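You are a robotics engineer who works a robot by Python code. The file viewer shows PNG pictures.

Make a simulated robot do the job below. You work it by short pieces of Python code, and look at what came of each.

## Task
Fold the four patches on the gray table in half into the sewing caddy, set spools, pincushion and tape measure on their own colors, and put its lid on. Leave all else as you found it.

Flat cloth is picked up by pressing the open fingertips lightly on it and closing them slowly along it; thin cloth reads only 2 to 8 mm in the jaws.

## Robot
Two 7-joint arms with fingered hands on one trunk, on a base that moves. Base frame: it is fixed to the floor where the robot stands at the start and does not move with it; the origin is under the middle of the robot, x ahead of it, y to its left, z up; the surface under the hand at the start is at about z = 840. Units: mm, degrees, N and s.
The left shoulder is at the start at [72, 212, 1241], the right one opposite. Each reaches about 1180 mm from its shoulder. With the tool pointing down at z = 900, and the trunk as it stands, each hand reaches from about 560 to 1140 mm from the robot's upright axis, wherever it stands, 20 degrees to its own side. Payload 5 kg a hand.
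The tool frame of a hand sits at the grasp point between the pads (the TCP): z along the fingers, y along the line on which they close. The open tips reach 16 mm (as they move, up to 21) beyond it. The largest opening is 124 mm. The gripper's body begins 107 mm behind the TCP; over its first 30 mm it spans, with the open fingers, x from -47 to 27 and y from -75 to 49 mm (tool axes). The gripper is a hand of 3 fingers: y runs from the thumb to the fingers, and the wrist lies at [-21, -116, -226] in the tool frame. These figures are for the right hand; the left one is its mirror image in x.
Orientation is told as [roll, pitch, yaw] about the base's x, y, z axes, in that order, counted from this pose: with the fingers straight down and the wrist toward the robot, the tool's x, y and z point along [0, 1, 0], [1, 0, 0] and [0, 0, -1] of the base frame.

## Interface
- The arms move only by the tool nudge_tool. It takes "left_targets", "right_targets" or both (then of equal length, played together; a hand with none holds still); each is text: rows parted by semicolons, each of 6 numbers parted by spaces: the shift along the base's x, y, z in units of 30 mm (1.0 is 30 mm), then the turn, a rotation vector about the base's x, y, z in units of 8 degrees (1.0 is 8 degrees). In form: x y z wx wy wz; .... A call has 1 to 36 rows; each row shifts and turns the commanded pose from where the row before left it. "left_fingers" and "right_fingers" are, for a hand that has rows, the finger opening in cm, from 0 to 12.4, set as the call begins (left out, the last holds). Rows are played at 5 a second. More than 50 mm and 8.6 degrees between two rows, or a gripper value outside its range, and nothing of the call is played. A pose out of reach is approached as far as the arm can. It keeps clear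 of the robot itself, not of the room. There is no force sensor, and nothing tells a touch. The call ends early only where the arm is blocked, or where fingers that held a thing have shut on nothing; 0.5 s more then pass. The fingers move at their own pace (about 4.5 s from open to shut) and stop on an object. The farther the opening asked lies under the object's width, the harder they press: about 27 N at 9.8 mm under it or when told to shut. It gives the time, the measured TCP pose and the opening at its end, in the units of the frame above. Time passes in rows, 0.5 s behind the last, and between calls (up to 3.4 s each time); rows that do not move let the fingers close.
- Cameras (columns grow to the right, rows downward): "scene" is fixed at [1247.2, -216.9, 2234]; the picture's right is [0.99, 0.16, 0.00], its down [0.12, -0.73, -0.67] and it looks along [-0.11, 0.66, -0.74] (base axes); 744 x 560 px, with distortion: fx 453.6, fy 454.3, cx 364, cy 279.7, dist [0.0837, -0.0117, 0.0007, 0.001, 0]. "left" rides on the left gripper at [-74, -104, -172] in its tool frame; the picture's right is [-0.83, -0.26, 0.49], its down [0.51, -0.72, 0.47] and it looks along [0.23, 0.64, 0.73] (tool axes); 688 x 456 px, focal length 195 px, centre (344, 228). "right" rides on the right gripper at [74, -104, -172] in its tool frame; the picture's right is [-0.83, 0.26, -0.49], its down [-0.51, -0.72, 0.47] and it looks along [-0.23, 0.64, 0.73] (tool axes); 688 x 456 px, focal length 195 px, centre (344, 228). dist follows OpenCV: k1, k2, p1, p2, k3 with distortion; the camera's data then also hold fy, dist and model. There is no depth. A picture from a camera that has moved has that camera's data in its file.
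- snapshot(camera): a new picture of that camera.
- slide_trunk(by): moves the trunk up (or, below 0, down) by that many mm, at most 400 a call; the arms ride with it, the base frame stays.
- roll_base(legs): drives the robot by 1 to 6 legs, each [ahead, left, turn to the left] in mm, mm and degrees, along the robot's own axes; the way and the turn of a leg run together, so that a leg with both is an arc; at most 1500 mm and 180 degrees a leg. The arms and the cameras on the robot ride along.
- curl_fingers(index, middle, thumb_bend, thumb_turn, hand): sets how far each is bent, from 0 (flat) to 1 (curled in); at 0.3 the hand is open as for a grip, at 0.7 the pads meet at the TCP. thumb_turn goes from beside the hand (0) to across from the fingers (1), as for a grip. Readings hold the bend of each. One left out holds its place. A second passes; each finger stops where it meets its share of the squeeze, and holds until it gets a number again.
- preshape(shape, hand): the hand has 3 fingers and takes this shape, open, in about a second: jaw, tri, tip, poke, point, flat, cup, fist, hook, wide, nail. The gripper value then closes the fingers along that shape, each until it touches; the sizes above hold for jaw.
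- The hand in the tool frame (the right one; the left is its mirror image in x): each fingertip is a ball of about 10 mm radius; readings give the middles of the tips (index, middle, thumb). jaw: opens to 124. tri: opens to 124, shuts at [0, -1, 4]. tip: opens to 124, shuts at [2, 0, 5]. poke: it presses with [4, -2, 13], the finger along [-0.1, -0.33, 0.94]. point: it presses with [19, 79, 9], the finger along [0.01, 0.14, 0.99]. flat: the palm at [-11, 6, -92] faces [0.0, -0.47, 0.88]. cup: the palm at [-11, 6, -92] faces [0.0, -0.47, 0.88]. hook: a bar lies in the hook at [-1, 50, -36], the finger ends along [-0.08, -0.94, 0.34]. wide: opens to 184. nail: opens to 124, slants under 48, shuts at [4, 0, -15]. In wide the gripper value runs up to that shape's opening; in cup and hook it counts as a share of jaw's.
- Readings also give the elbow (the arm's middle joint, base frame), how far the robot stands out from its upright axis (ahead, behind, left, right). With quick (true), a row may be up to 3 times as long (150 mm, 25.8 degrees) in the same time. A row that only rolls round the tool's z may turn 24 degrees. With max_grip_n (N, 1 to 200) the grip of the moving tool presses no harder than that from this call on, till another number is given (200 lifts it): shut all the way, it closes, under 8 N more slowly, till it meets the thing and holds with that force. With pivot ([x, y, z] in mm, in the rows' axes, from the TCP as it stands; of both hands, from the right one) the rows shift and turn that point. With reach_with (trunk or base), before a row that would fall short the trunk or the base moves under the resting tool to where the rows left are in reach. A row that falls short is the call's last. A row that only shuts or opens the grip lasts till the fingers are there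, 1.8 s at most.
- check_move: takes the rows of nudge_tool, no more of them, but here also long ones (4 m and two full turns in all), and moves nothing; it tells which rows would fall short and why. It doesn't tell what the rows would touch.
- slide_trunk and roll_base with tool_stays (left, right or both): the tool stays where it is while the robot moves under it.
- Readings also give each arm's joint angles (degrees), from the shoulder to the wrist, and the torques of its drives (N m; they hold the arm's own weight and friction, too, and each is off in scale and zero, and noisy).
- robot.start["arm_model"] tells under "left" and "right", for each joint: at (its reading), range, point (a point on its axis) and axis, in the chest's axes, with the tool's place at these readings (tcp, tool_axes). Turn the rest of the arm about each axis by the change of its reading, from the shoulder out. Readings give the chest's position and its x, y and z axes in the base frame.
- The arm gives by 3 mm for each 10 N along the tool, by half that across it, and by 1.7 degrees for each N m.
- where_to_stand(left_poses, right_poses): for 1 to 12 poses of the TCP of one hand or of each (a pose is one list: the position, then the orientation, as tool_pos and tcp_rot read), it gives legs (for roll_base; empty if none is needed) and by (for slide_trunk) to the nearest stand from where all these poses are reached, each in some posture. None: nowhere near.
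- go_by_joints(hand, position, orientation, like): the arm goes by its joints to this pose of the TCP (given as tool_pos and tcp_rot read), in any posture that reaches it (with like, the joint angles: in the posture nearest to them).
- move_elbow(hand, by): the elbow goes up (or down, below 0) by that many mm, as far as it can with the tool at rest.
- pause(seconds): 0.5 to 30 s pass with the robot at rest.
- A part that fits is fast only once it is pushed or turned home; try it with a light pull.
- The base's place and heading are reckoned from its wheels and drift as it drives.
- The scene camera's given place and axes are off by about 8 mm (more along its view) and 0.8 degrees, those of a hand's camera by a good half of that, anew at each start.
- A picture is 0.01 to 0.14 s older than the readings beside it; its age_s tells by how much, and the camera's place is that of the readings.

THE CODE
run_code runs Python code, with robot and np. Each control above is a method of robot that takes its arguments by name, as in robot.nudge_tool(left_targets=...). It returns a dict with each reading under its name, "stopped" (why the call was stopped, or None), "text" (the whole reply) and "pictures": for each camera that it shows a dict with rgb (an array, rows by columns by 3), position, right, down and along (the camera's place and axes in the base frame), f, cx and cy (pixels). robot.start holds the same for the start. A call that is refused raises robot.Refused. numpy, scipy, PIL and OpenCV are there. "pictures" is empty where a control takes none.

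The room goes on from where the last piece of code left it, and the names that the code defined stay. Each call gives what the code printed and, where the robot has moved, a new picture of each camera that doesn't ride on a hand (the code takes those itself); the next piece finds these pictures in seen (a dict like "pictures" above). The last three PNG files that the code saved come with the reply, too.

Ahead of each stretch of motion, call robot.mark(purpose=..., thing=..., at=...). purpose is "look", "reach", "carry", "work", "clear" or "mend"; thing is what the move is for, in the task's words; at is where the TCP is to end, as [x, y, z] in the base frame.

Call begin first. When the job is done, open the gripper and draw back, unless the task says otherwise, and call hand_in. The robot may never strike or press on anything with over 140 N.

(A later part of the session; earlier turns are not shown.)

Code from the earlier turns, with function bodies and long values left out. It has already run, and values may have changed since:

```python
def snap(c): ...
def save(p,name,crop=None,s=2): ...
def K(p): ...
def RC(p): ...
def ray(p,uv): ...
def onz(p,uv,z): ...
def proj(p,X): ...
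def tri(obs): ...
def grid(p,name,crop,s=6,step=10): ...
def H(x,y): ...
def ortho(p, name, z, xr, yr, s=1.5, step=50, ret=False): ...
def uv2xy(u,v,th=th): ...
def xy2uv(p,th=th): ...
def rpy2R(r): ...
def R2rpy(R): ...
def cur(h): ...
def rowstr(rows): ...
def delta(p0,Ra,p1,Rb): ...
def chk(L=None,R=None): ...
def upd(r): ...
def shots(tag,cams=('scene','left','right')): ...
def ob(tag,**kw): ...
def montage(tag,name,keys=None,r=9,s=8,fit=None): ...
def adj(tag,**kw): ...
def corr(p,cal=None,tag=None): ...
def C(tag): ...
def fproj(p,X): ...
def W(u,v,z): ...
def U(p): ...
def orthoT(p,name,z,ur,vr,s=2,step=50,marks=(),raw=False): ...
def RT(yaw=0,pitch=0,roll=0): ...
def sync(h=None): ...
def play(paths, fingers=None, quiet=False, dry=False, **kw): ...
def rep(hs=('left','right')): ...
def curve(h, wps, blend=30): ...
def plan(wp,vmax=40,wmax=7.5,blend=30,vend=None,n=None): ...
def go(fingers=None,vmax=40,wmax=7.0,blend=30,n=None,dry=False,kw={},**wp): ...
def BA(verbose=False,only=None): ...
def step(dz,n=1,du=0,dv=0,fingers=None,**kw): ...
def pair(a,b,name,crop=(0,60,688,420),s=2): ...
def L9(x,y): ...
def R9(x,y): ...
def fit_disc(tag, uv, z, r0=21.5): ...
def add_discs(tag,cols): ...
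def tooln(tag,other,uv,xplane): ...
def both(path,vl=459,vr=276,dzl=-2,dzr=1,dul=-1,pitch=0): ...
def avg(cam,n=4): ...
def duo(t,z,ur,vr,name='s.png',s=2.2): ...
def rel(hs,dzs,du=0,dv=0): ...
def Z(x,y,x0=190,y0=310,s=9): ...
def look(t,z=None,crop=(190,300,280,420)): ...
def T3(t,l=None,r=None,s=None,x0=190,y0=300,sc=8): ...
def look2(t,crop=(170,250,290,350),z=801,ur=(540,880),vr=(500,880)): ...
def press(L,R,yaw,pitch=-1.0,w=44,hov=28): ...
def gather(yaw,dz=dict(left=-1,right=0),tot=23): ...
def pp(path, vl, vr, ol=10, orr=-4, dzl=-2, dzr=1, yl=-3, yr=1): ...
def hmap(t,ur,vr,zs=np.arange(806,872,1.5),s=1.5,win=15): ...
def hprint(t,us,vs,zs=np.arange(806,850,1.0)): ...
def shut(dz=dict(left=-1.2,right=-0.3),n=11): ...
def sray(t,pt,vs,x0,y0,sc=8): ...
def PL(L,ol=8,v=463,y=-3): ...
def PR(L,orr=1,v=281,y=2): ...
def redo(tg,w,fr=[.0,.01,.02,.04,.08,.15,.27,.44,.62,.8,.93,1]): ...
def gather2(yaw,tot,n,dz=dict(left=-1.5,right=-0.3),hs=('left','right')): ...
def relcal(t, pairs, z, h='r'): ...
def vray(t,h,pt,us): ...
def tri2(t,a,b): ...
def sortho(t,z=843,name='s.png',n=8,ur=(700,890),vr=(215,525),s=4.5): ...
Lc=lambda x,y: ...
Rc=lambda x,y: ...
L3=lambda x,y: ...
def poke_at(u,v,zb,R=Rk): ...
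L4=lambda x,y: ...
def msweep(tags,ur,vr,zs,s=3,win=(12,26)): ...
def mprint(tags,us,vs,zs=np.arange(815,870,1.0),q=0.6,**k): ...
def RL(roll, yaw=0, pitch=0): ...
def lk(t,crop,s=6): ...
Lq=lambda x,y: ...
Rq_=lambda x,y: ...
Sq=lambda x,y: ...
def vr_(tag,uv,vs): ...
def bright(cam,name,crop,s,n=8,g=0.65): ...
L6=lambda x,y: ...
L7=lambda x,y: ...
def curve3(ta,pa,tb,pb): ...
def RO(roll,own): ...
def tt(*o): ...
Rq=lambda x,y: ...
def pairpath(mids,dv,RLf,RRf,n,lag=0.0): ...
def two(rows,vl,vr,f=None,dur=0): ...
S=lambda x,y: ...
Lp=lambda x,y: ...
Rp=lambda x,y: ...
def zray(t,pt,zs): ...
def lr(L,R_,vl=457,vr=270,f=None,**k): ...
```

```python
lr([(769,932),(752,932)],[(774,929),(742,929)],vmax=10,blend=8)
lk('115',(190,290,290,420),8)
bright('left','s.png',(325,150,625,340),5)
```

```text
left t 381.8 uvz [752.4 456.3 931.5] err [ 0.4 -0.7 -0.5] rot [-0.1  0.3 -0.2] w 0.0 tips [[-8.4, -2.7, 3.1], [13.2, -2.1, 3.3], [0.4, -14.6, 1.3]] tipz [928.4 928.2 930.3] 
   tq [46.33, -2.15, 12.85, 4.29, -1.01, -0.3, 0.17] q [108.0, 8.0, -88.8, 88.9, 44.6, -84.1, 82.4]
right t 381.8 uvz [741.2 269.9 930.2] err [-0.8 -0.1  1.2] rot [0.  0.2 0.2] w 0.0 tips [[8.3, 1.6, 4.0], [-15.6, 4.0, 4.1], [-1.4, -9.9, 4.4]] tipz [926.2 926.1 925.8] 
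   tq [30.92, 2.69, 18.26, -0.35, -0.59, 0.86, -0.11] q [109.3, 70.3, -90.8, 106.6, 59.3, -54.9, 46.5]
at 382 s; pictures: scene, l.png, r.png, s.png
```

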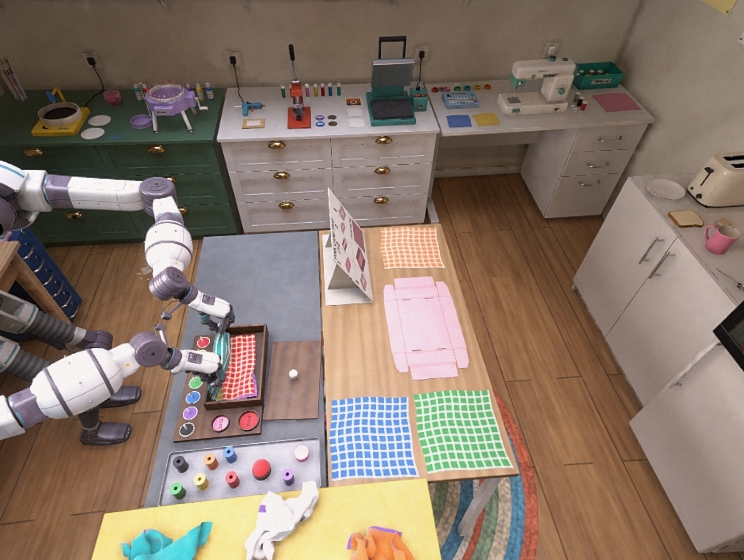

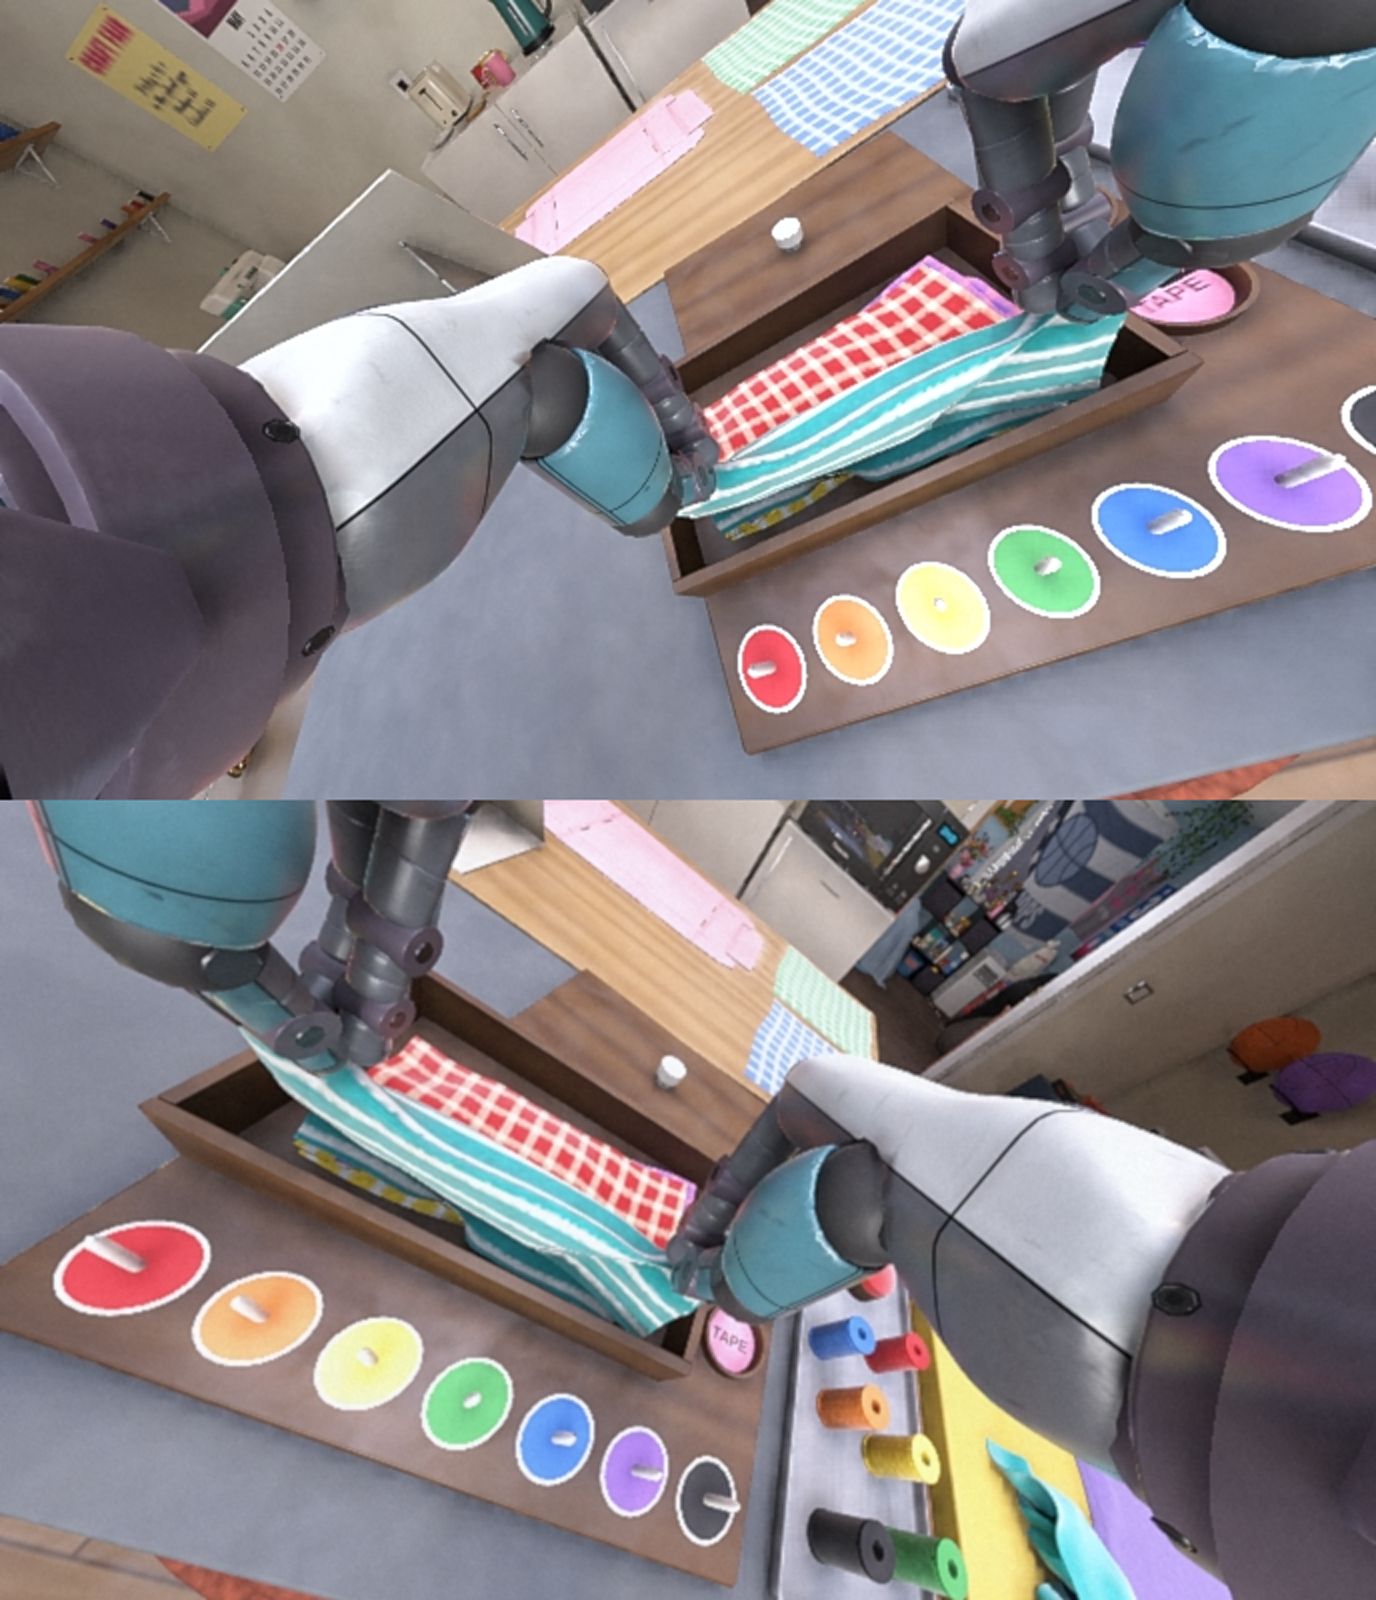

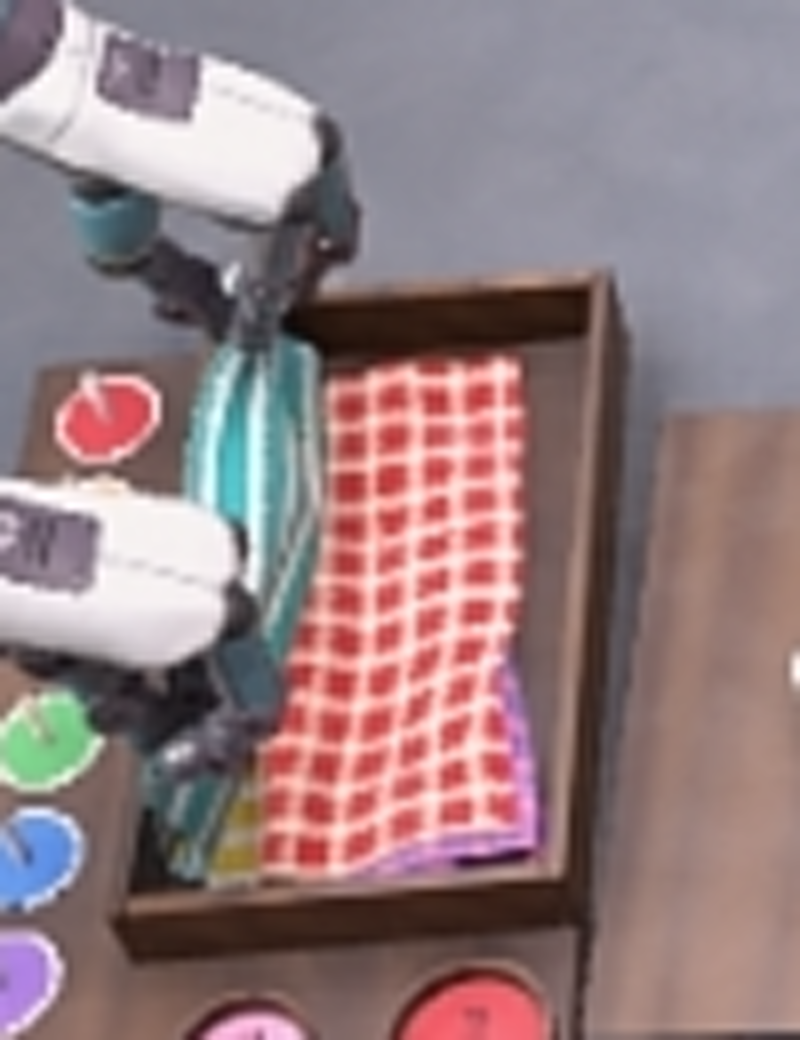

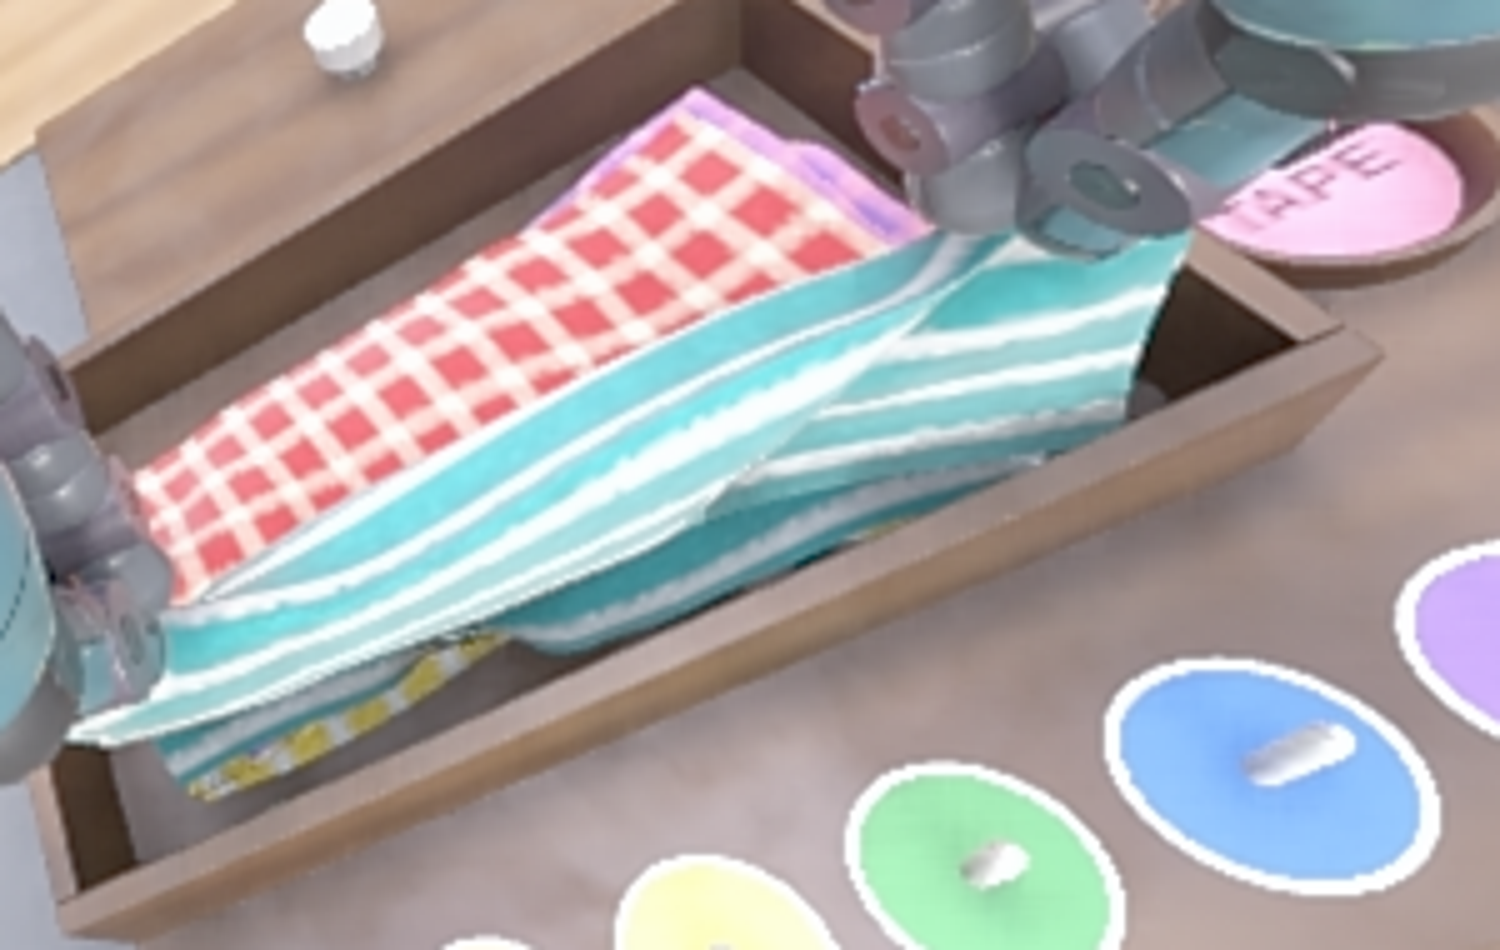

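```python
lr([(750,951)],[(745,936)],vmax=10)
lk('116',(190,290,290,420),8)
bright('left','s.png',(325,150,625,340),5)
```

```text
left t 383.2 uvz [750.4 456.1 950.5] err [ 0.4 -0.9 -0.5] rot [-0.1  0.3 -0.2] w 0.0 tips [[-8.4, -2.7, 3.1], [13.2, -2.1, 3.3], [0.4, -14.6, 1.3]] tipz [947.4 947.2 949.3] 
   tq [46.58, -2.01, 13.32, 3.54, -1.0, -0.19, 0.3] q [109.5, 8.1, -88.2, 89.6, 46.1, -85.1, 82.3]
right t 383.2 uvz [744.8 270.1 937. ] err [-0.2  0.1  1. ] rot [0.  0.3 0.2] w 0.0 tips [[8.3, 1.6, 4.0], [-15.6, 4.0, 4.1], [-1.4, -9.9, 4.4]] tipz [933.  932.9 932.6] 
   tq [30.6, 1.91, 18.38, -0.35, -0.71, 0.97, -0.03] q [111.1, 70.1, -92.0, 106.3, 60.2, -55.0, 46.2]
at 384 s; pictures: scene, l.png, r.png, s.png
```

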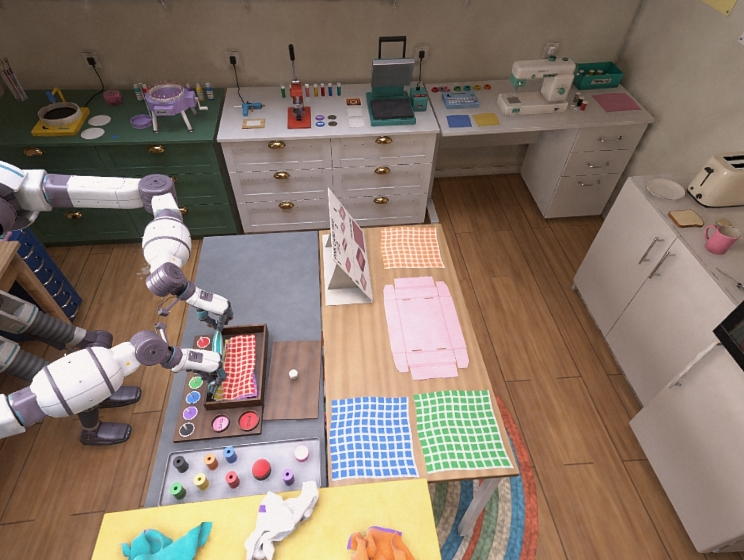

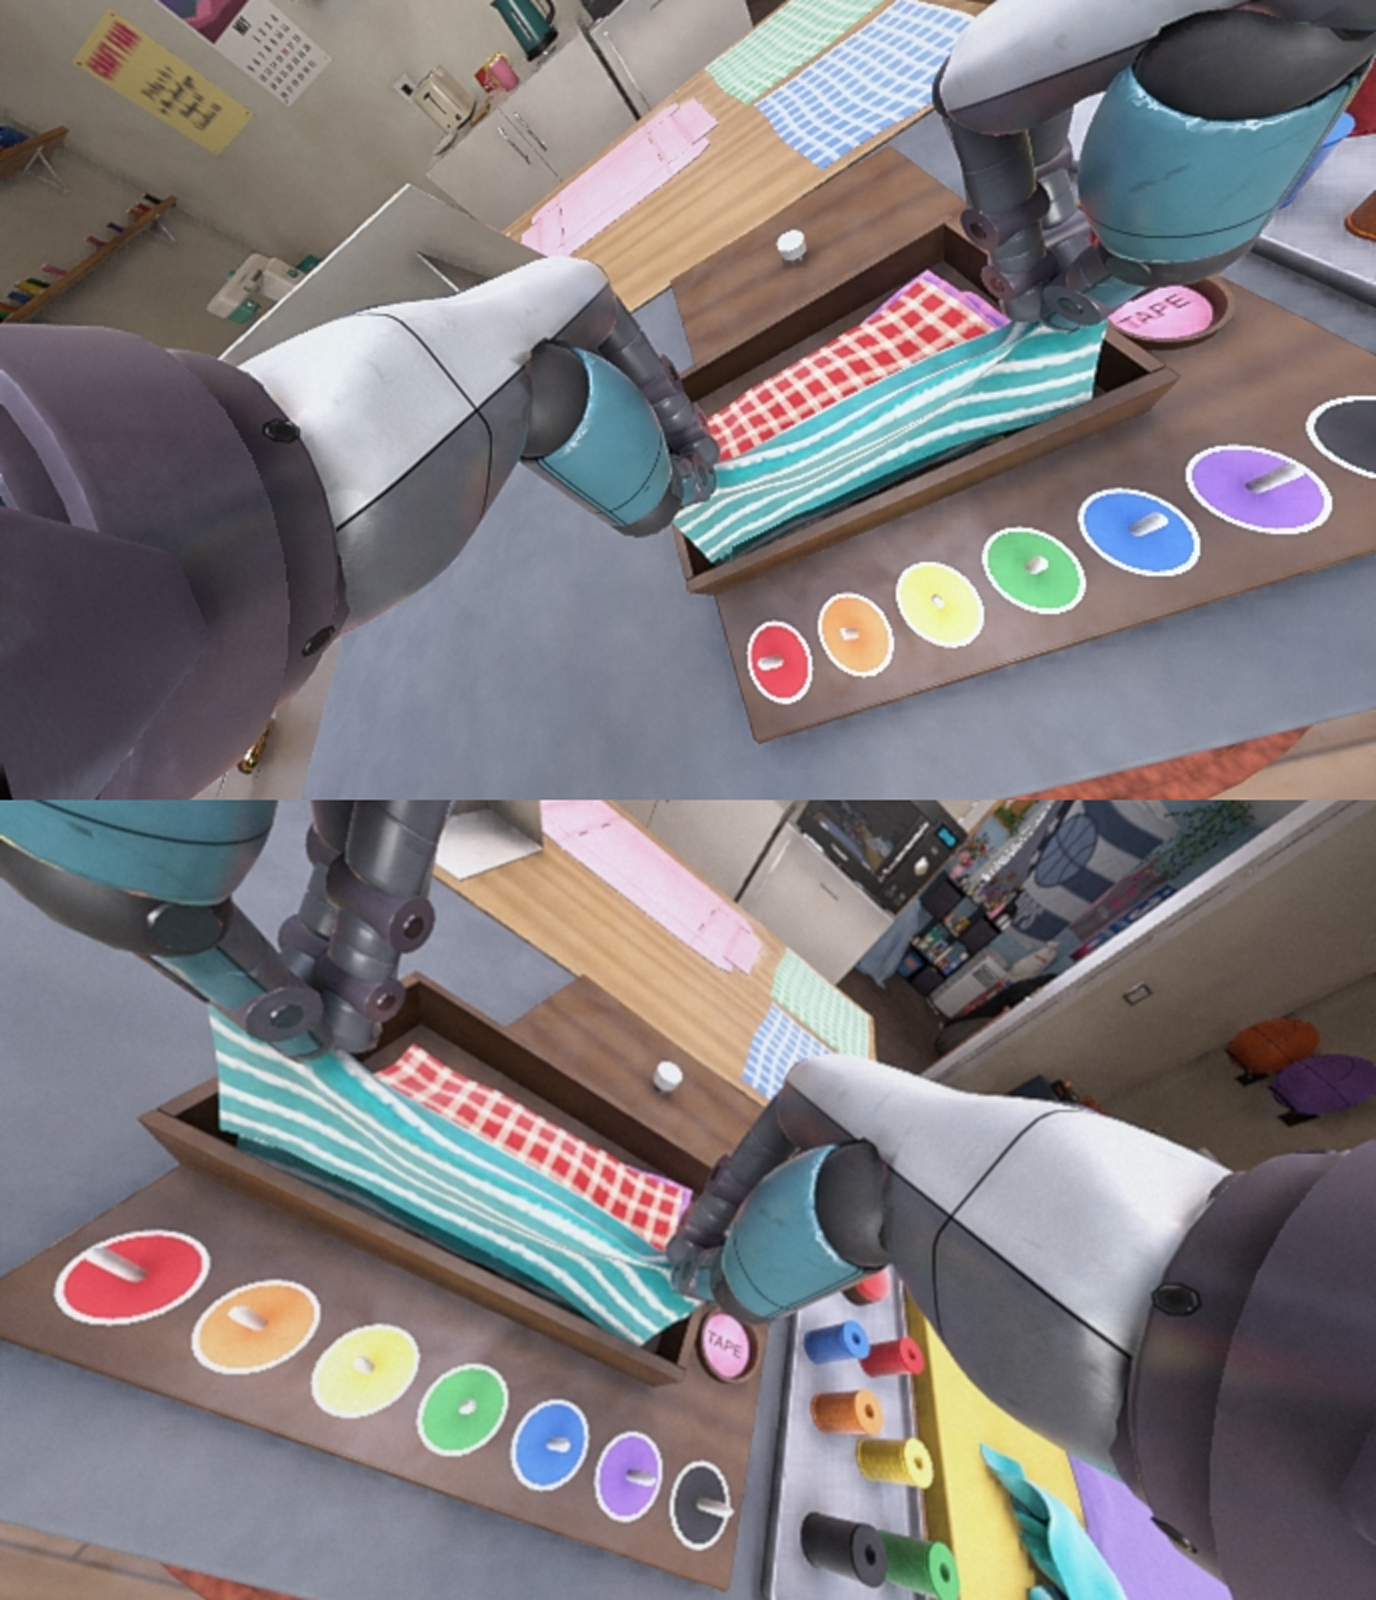

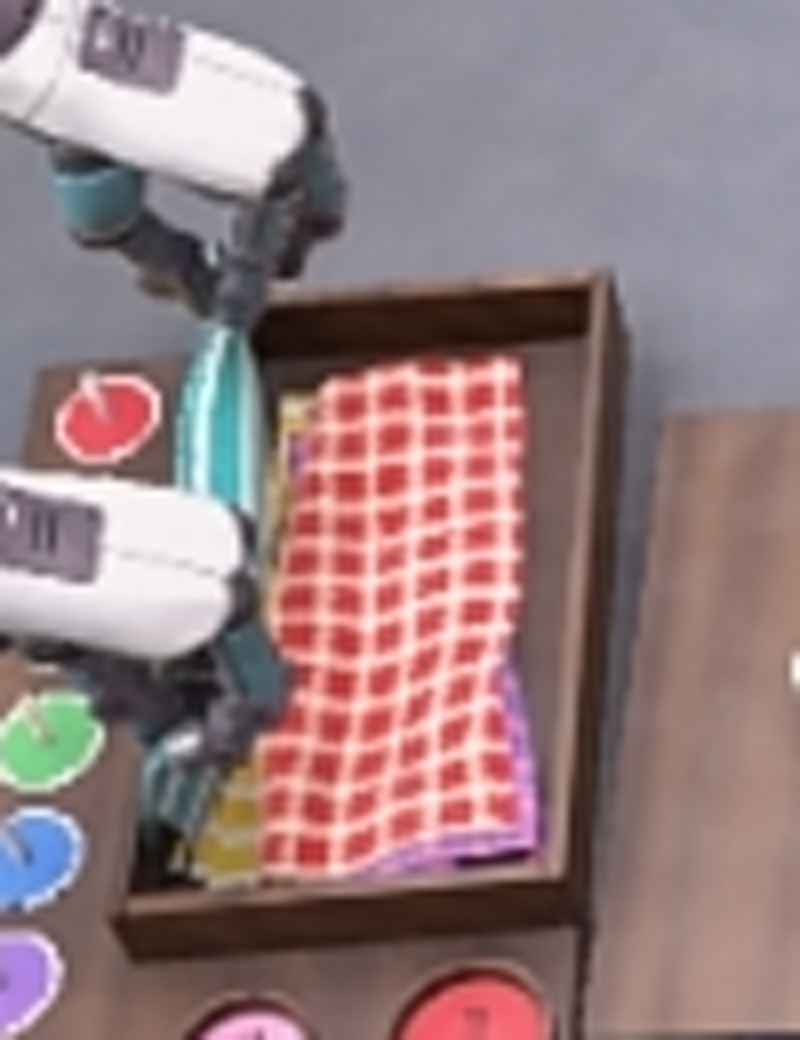

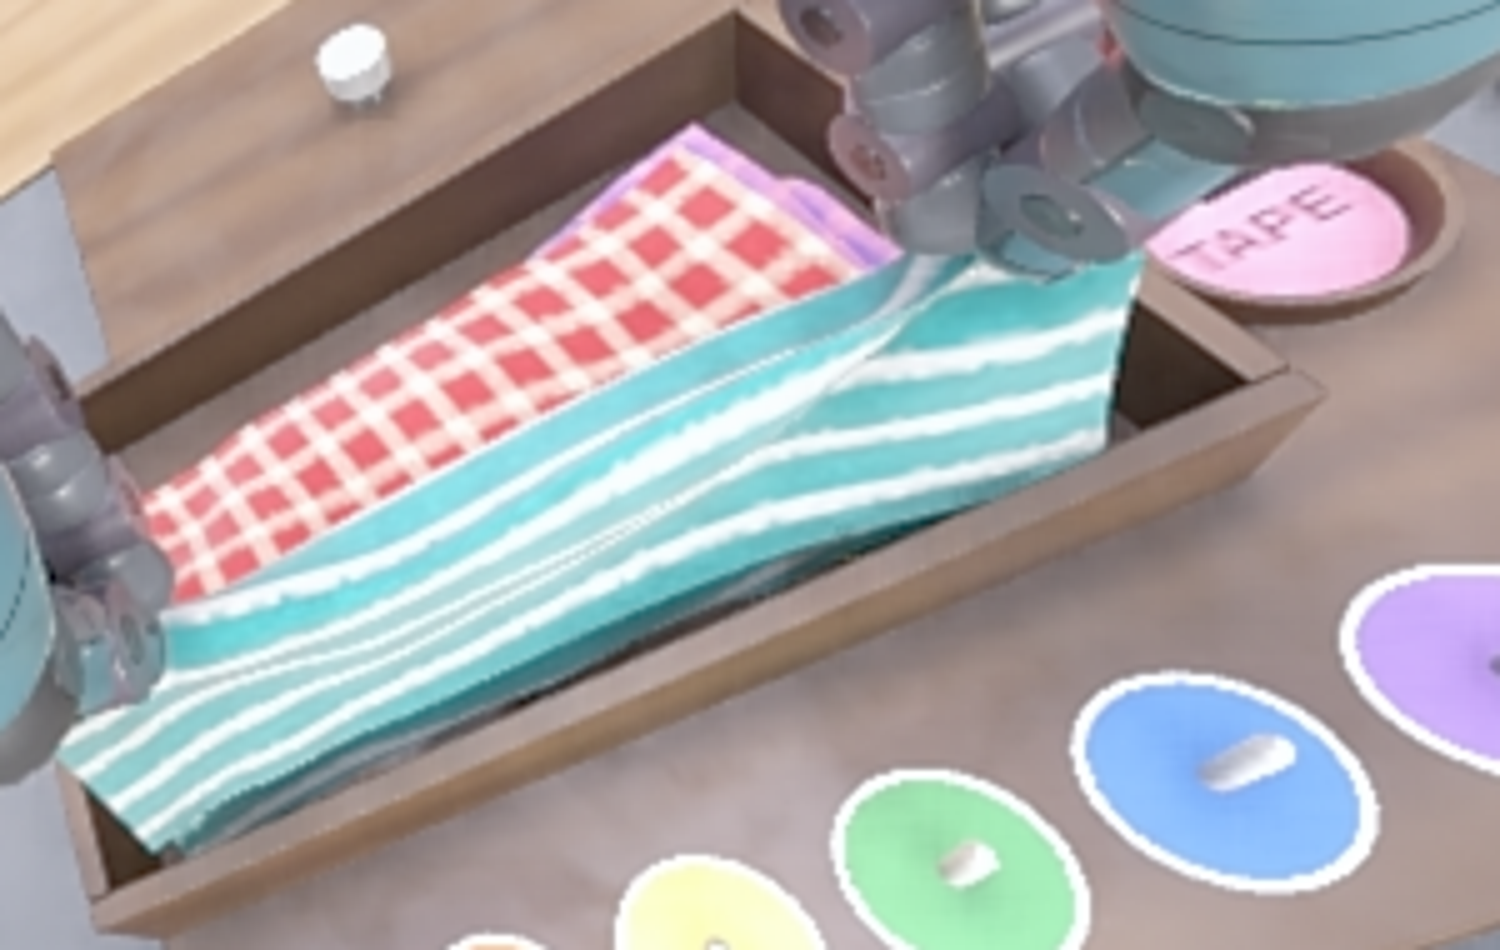

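```python
lr([(748,922),(752,903),(764,891)],[(745,921),(750,903),(764,892)],vmax=11,blend=8)
lk('117',(190,290,290,420),8)
bright('left','s.png',(325,150,625,340),5)
```

```text
left t 385.7 uvz [764.5 456.3 890.6] err [ 0.5 -0.7 -0.4] rot [-0.1  0.3 -0.2] w 0.0 tips [[-8.4, -2.7, 3.1], [13.2, -2.1, 3.3], [0.4, -14.6, 1.3]] tipz [887.5 887.3 889.4] 
   tq [46.47, -2.76, 12.7, 4.82, -1.07, -0.17, 0.19] q [105.6, 7.4, -90.6, 85.7, 42.5, -80.6, 82.2]
right t 385.7 uvz [763.  270.6 892.9] err [-1.   0.6  0.9] rot [0.1 0.3 0.2] w 0.0 tips [[8.3, 1.6, 4.0], [-15.6, 4.0, 4.1], [-1.4, -9.9, 4.4]] tipz [888.9 888.7 888.5] 
   tq [31.86, 2.64, 17.56, -0.05, -0.76, 0.86, 0.07] q [107.3, 67.3, -92.5, 102.1, 57.6, -51.3, 47.0]
at 386 s; pictures: scene, l.png, r.png, s.png
```

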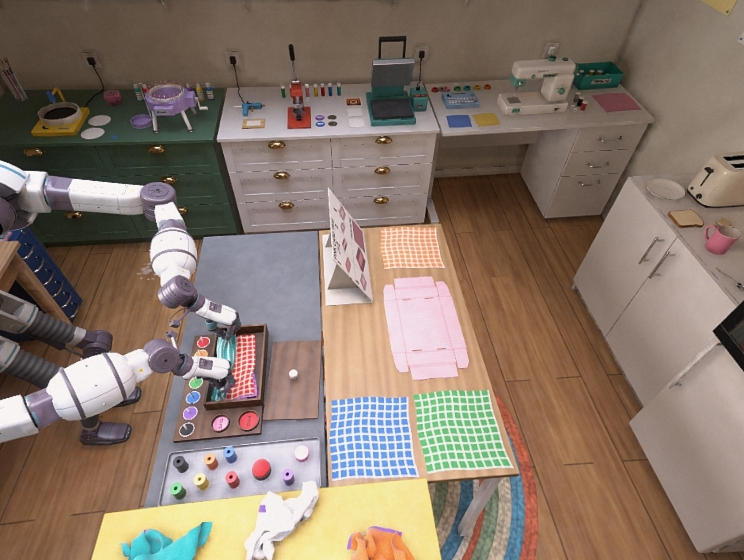

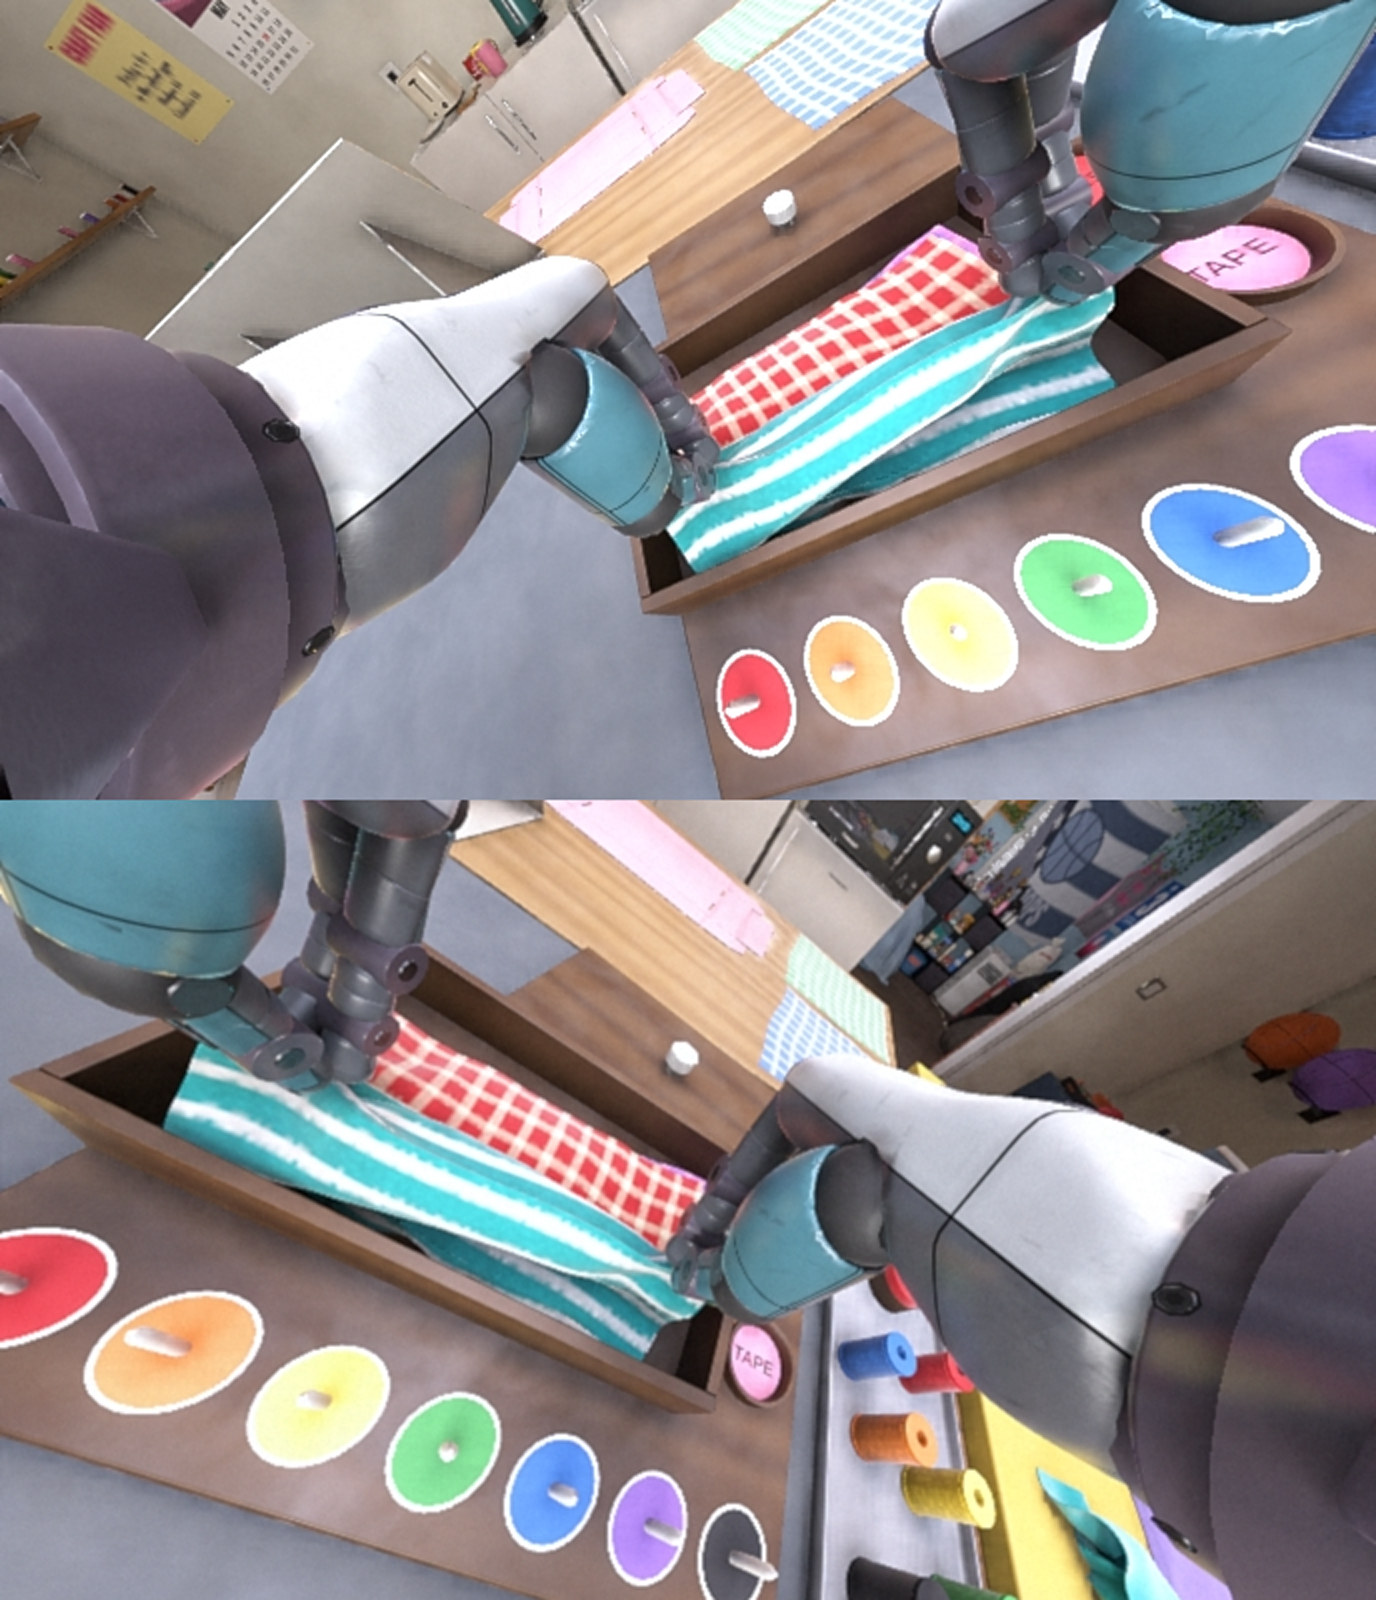

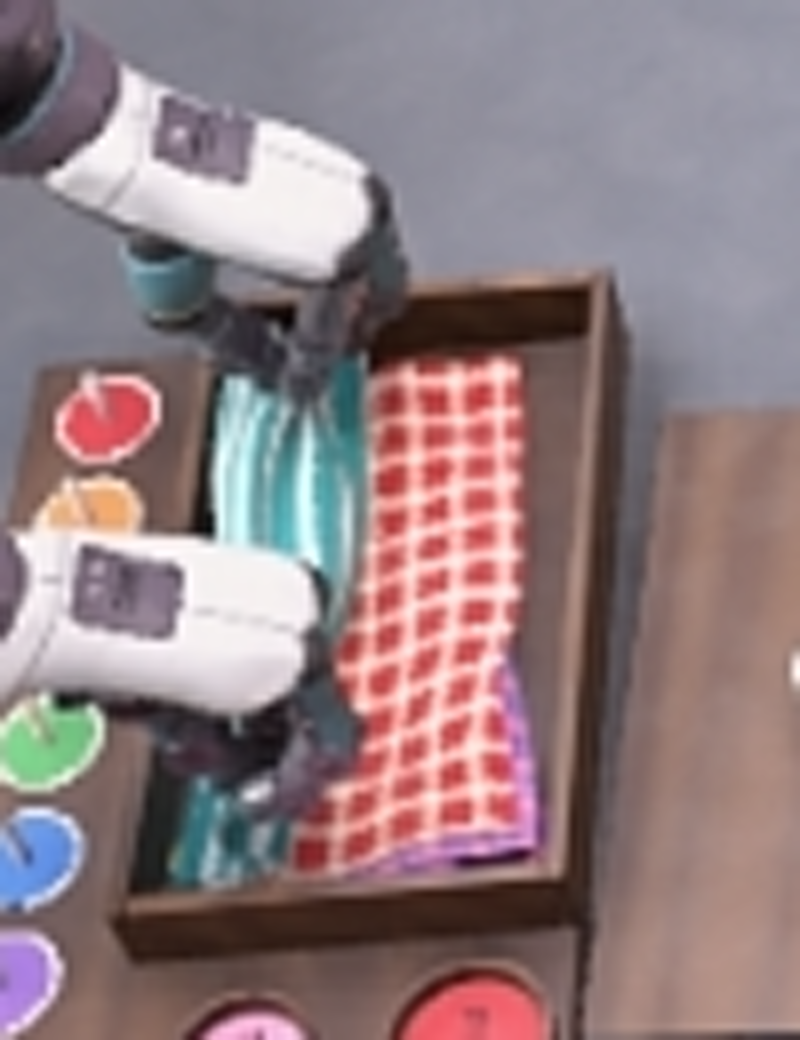

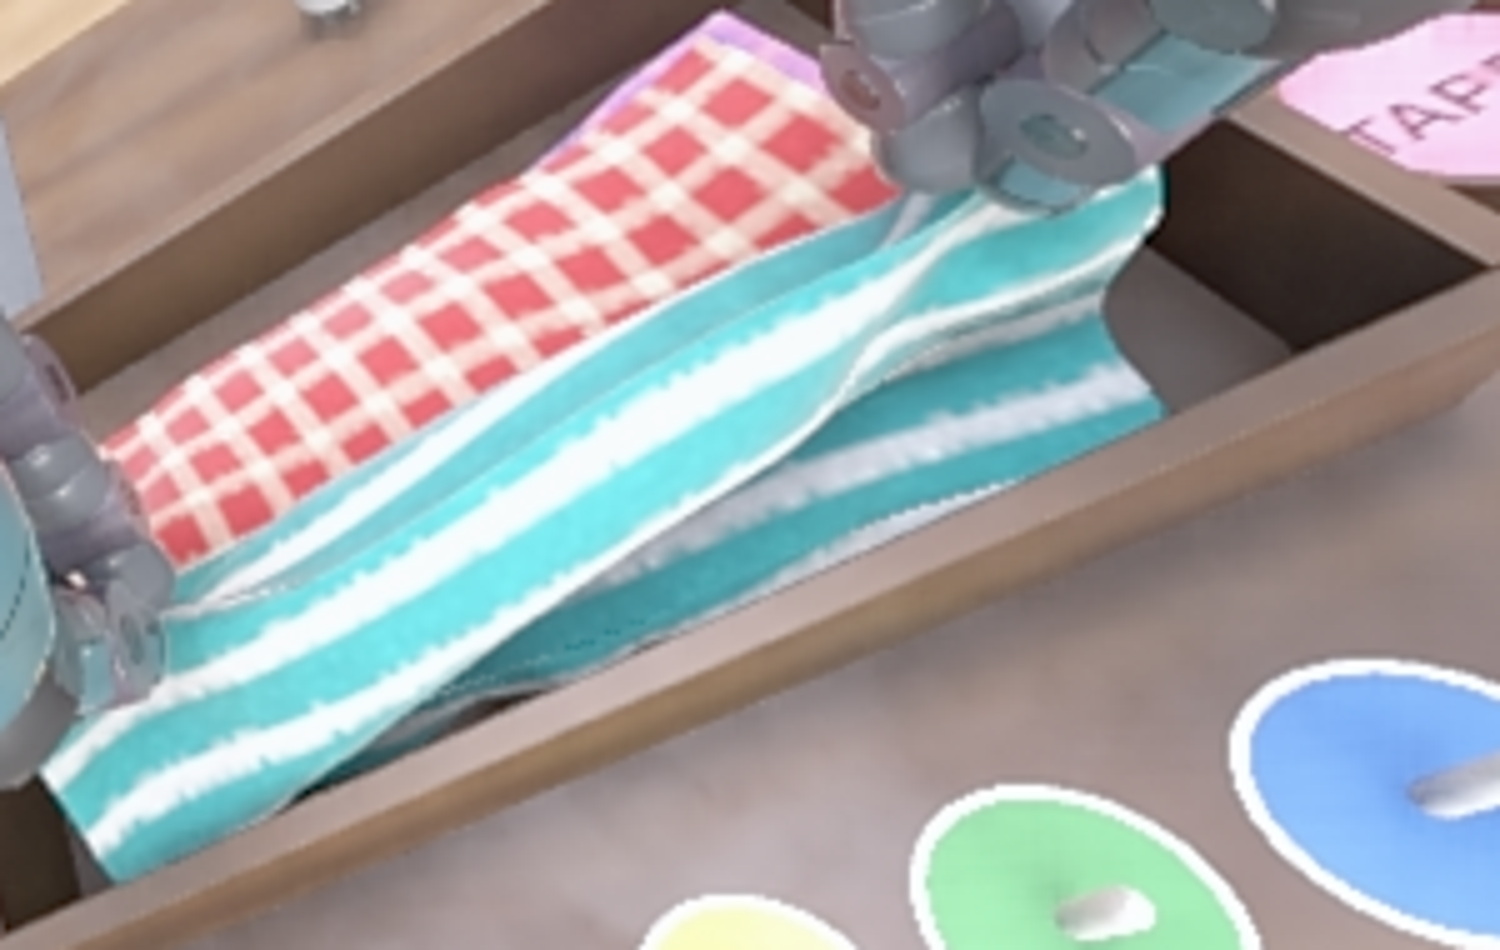

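```python
lr([(782,884),(798,876)],[(782,886),(798,879)],vmax=10,blend=8)
lk('118',(190,290,290,420),8)
bright('left','s.png',(325,150,625,340),5)
```

```text
left t 387.4 uvz [798.4 456.5 875.3] err [ 0.4 -0.5 -0.7] rot [-0.1  0.3 -0.2] w 0.0 tips [[-8.4, -2.7, 3.1], [13.2, -2.1, 3.3], [0.4, -14.6, 1.3]] tipz [872.2 872.  874.1] 
   tq [48.14, -3.71, 12.33, 4.41, -1.05, -0.06, 0.23] q [105.2, 6.0, -90.9, 79.4, 42.7, -76.8, 79.2]
right t 387.4 uvz [796.9 270.3 880.2] err [-1.1  0.3  1.2] rot [0.1 0.3 0.2] w 0.0 tips [[8.3, 1.6, 4.0], [-15.6, 4.0, 4.1], [-1.4, -9.9, 4.4]] tipz [876.2 876.  875.8] 
   tq [34.54, 3.79, 18.05, 0.86, -0.78, 1.1, 0.01] q [107.5, 63.6, -93.4, 96.1, 59.0, -49.4, 45.0]
at 388 s; pictures: scene, l.png, r.png, s.png
```

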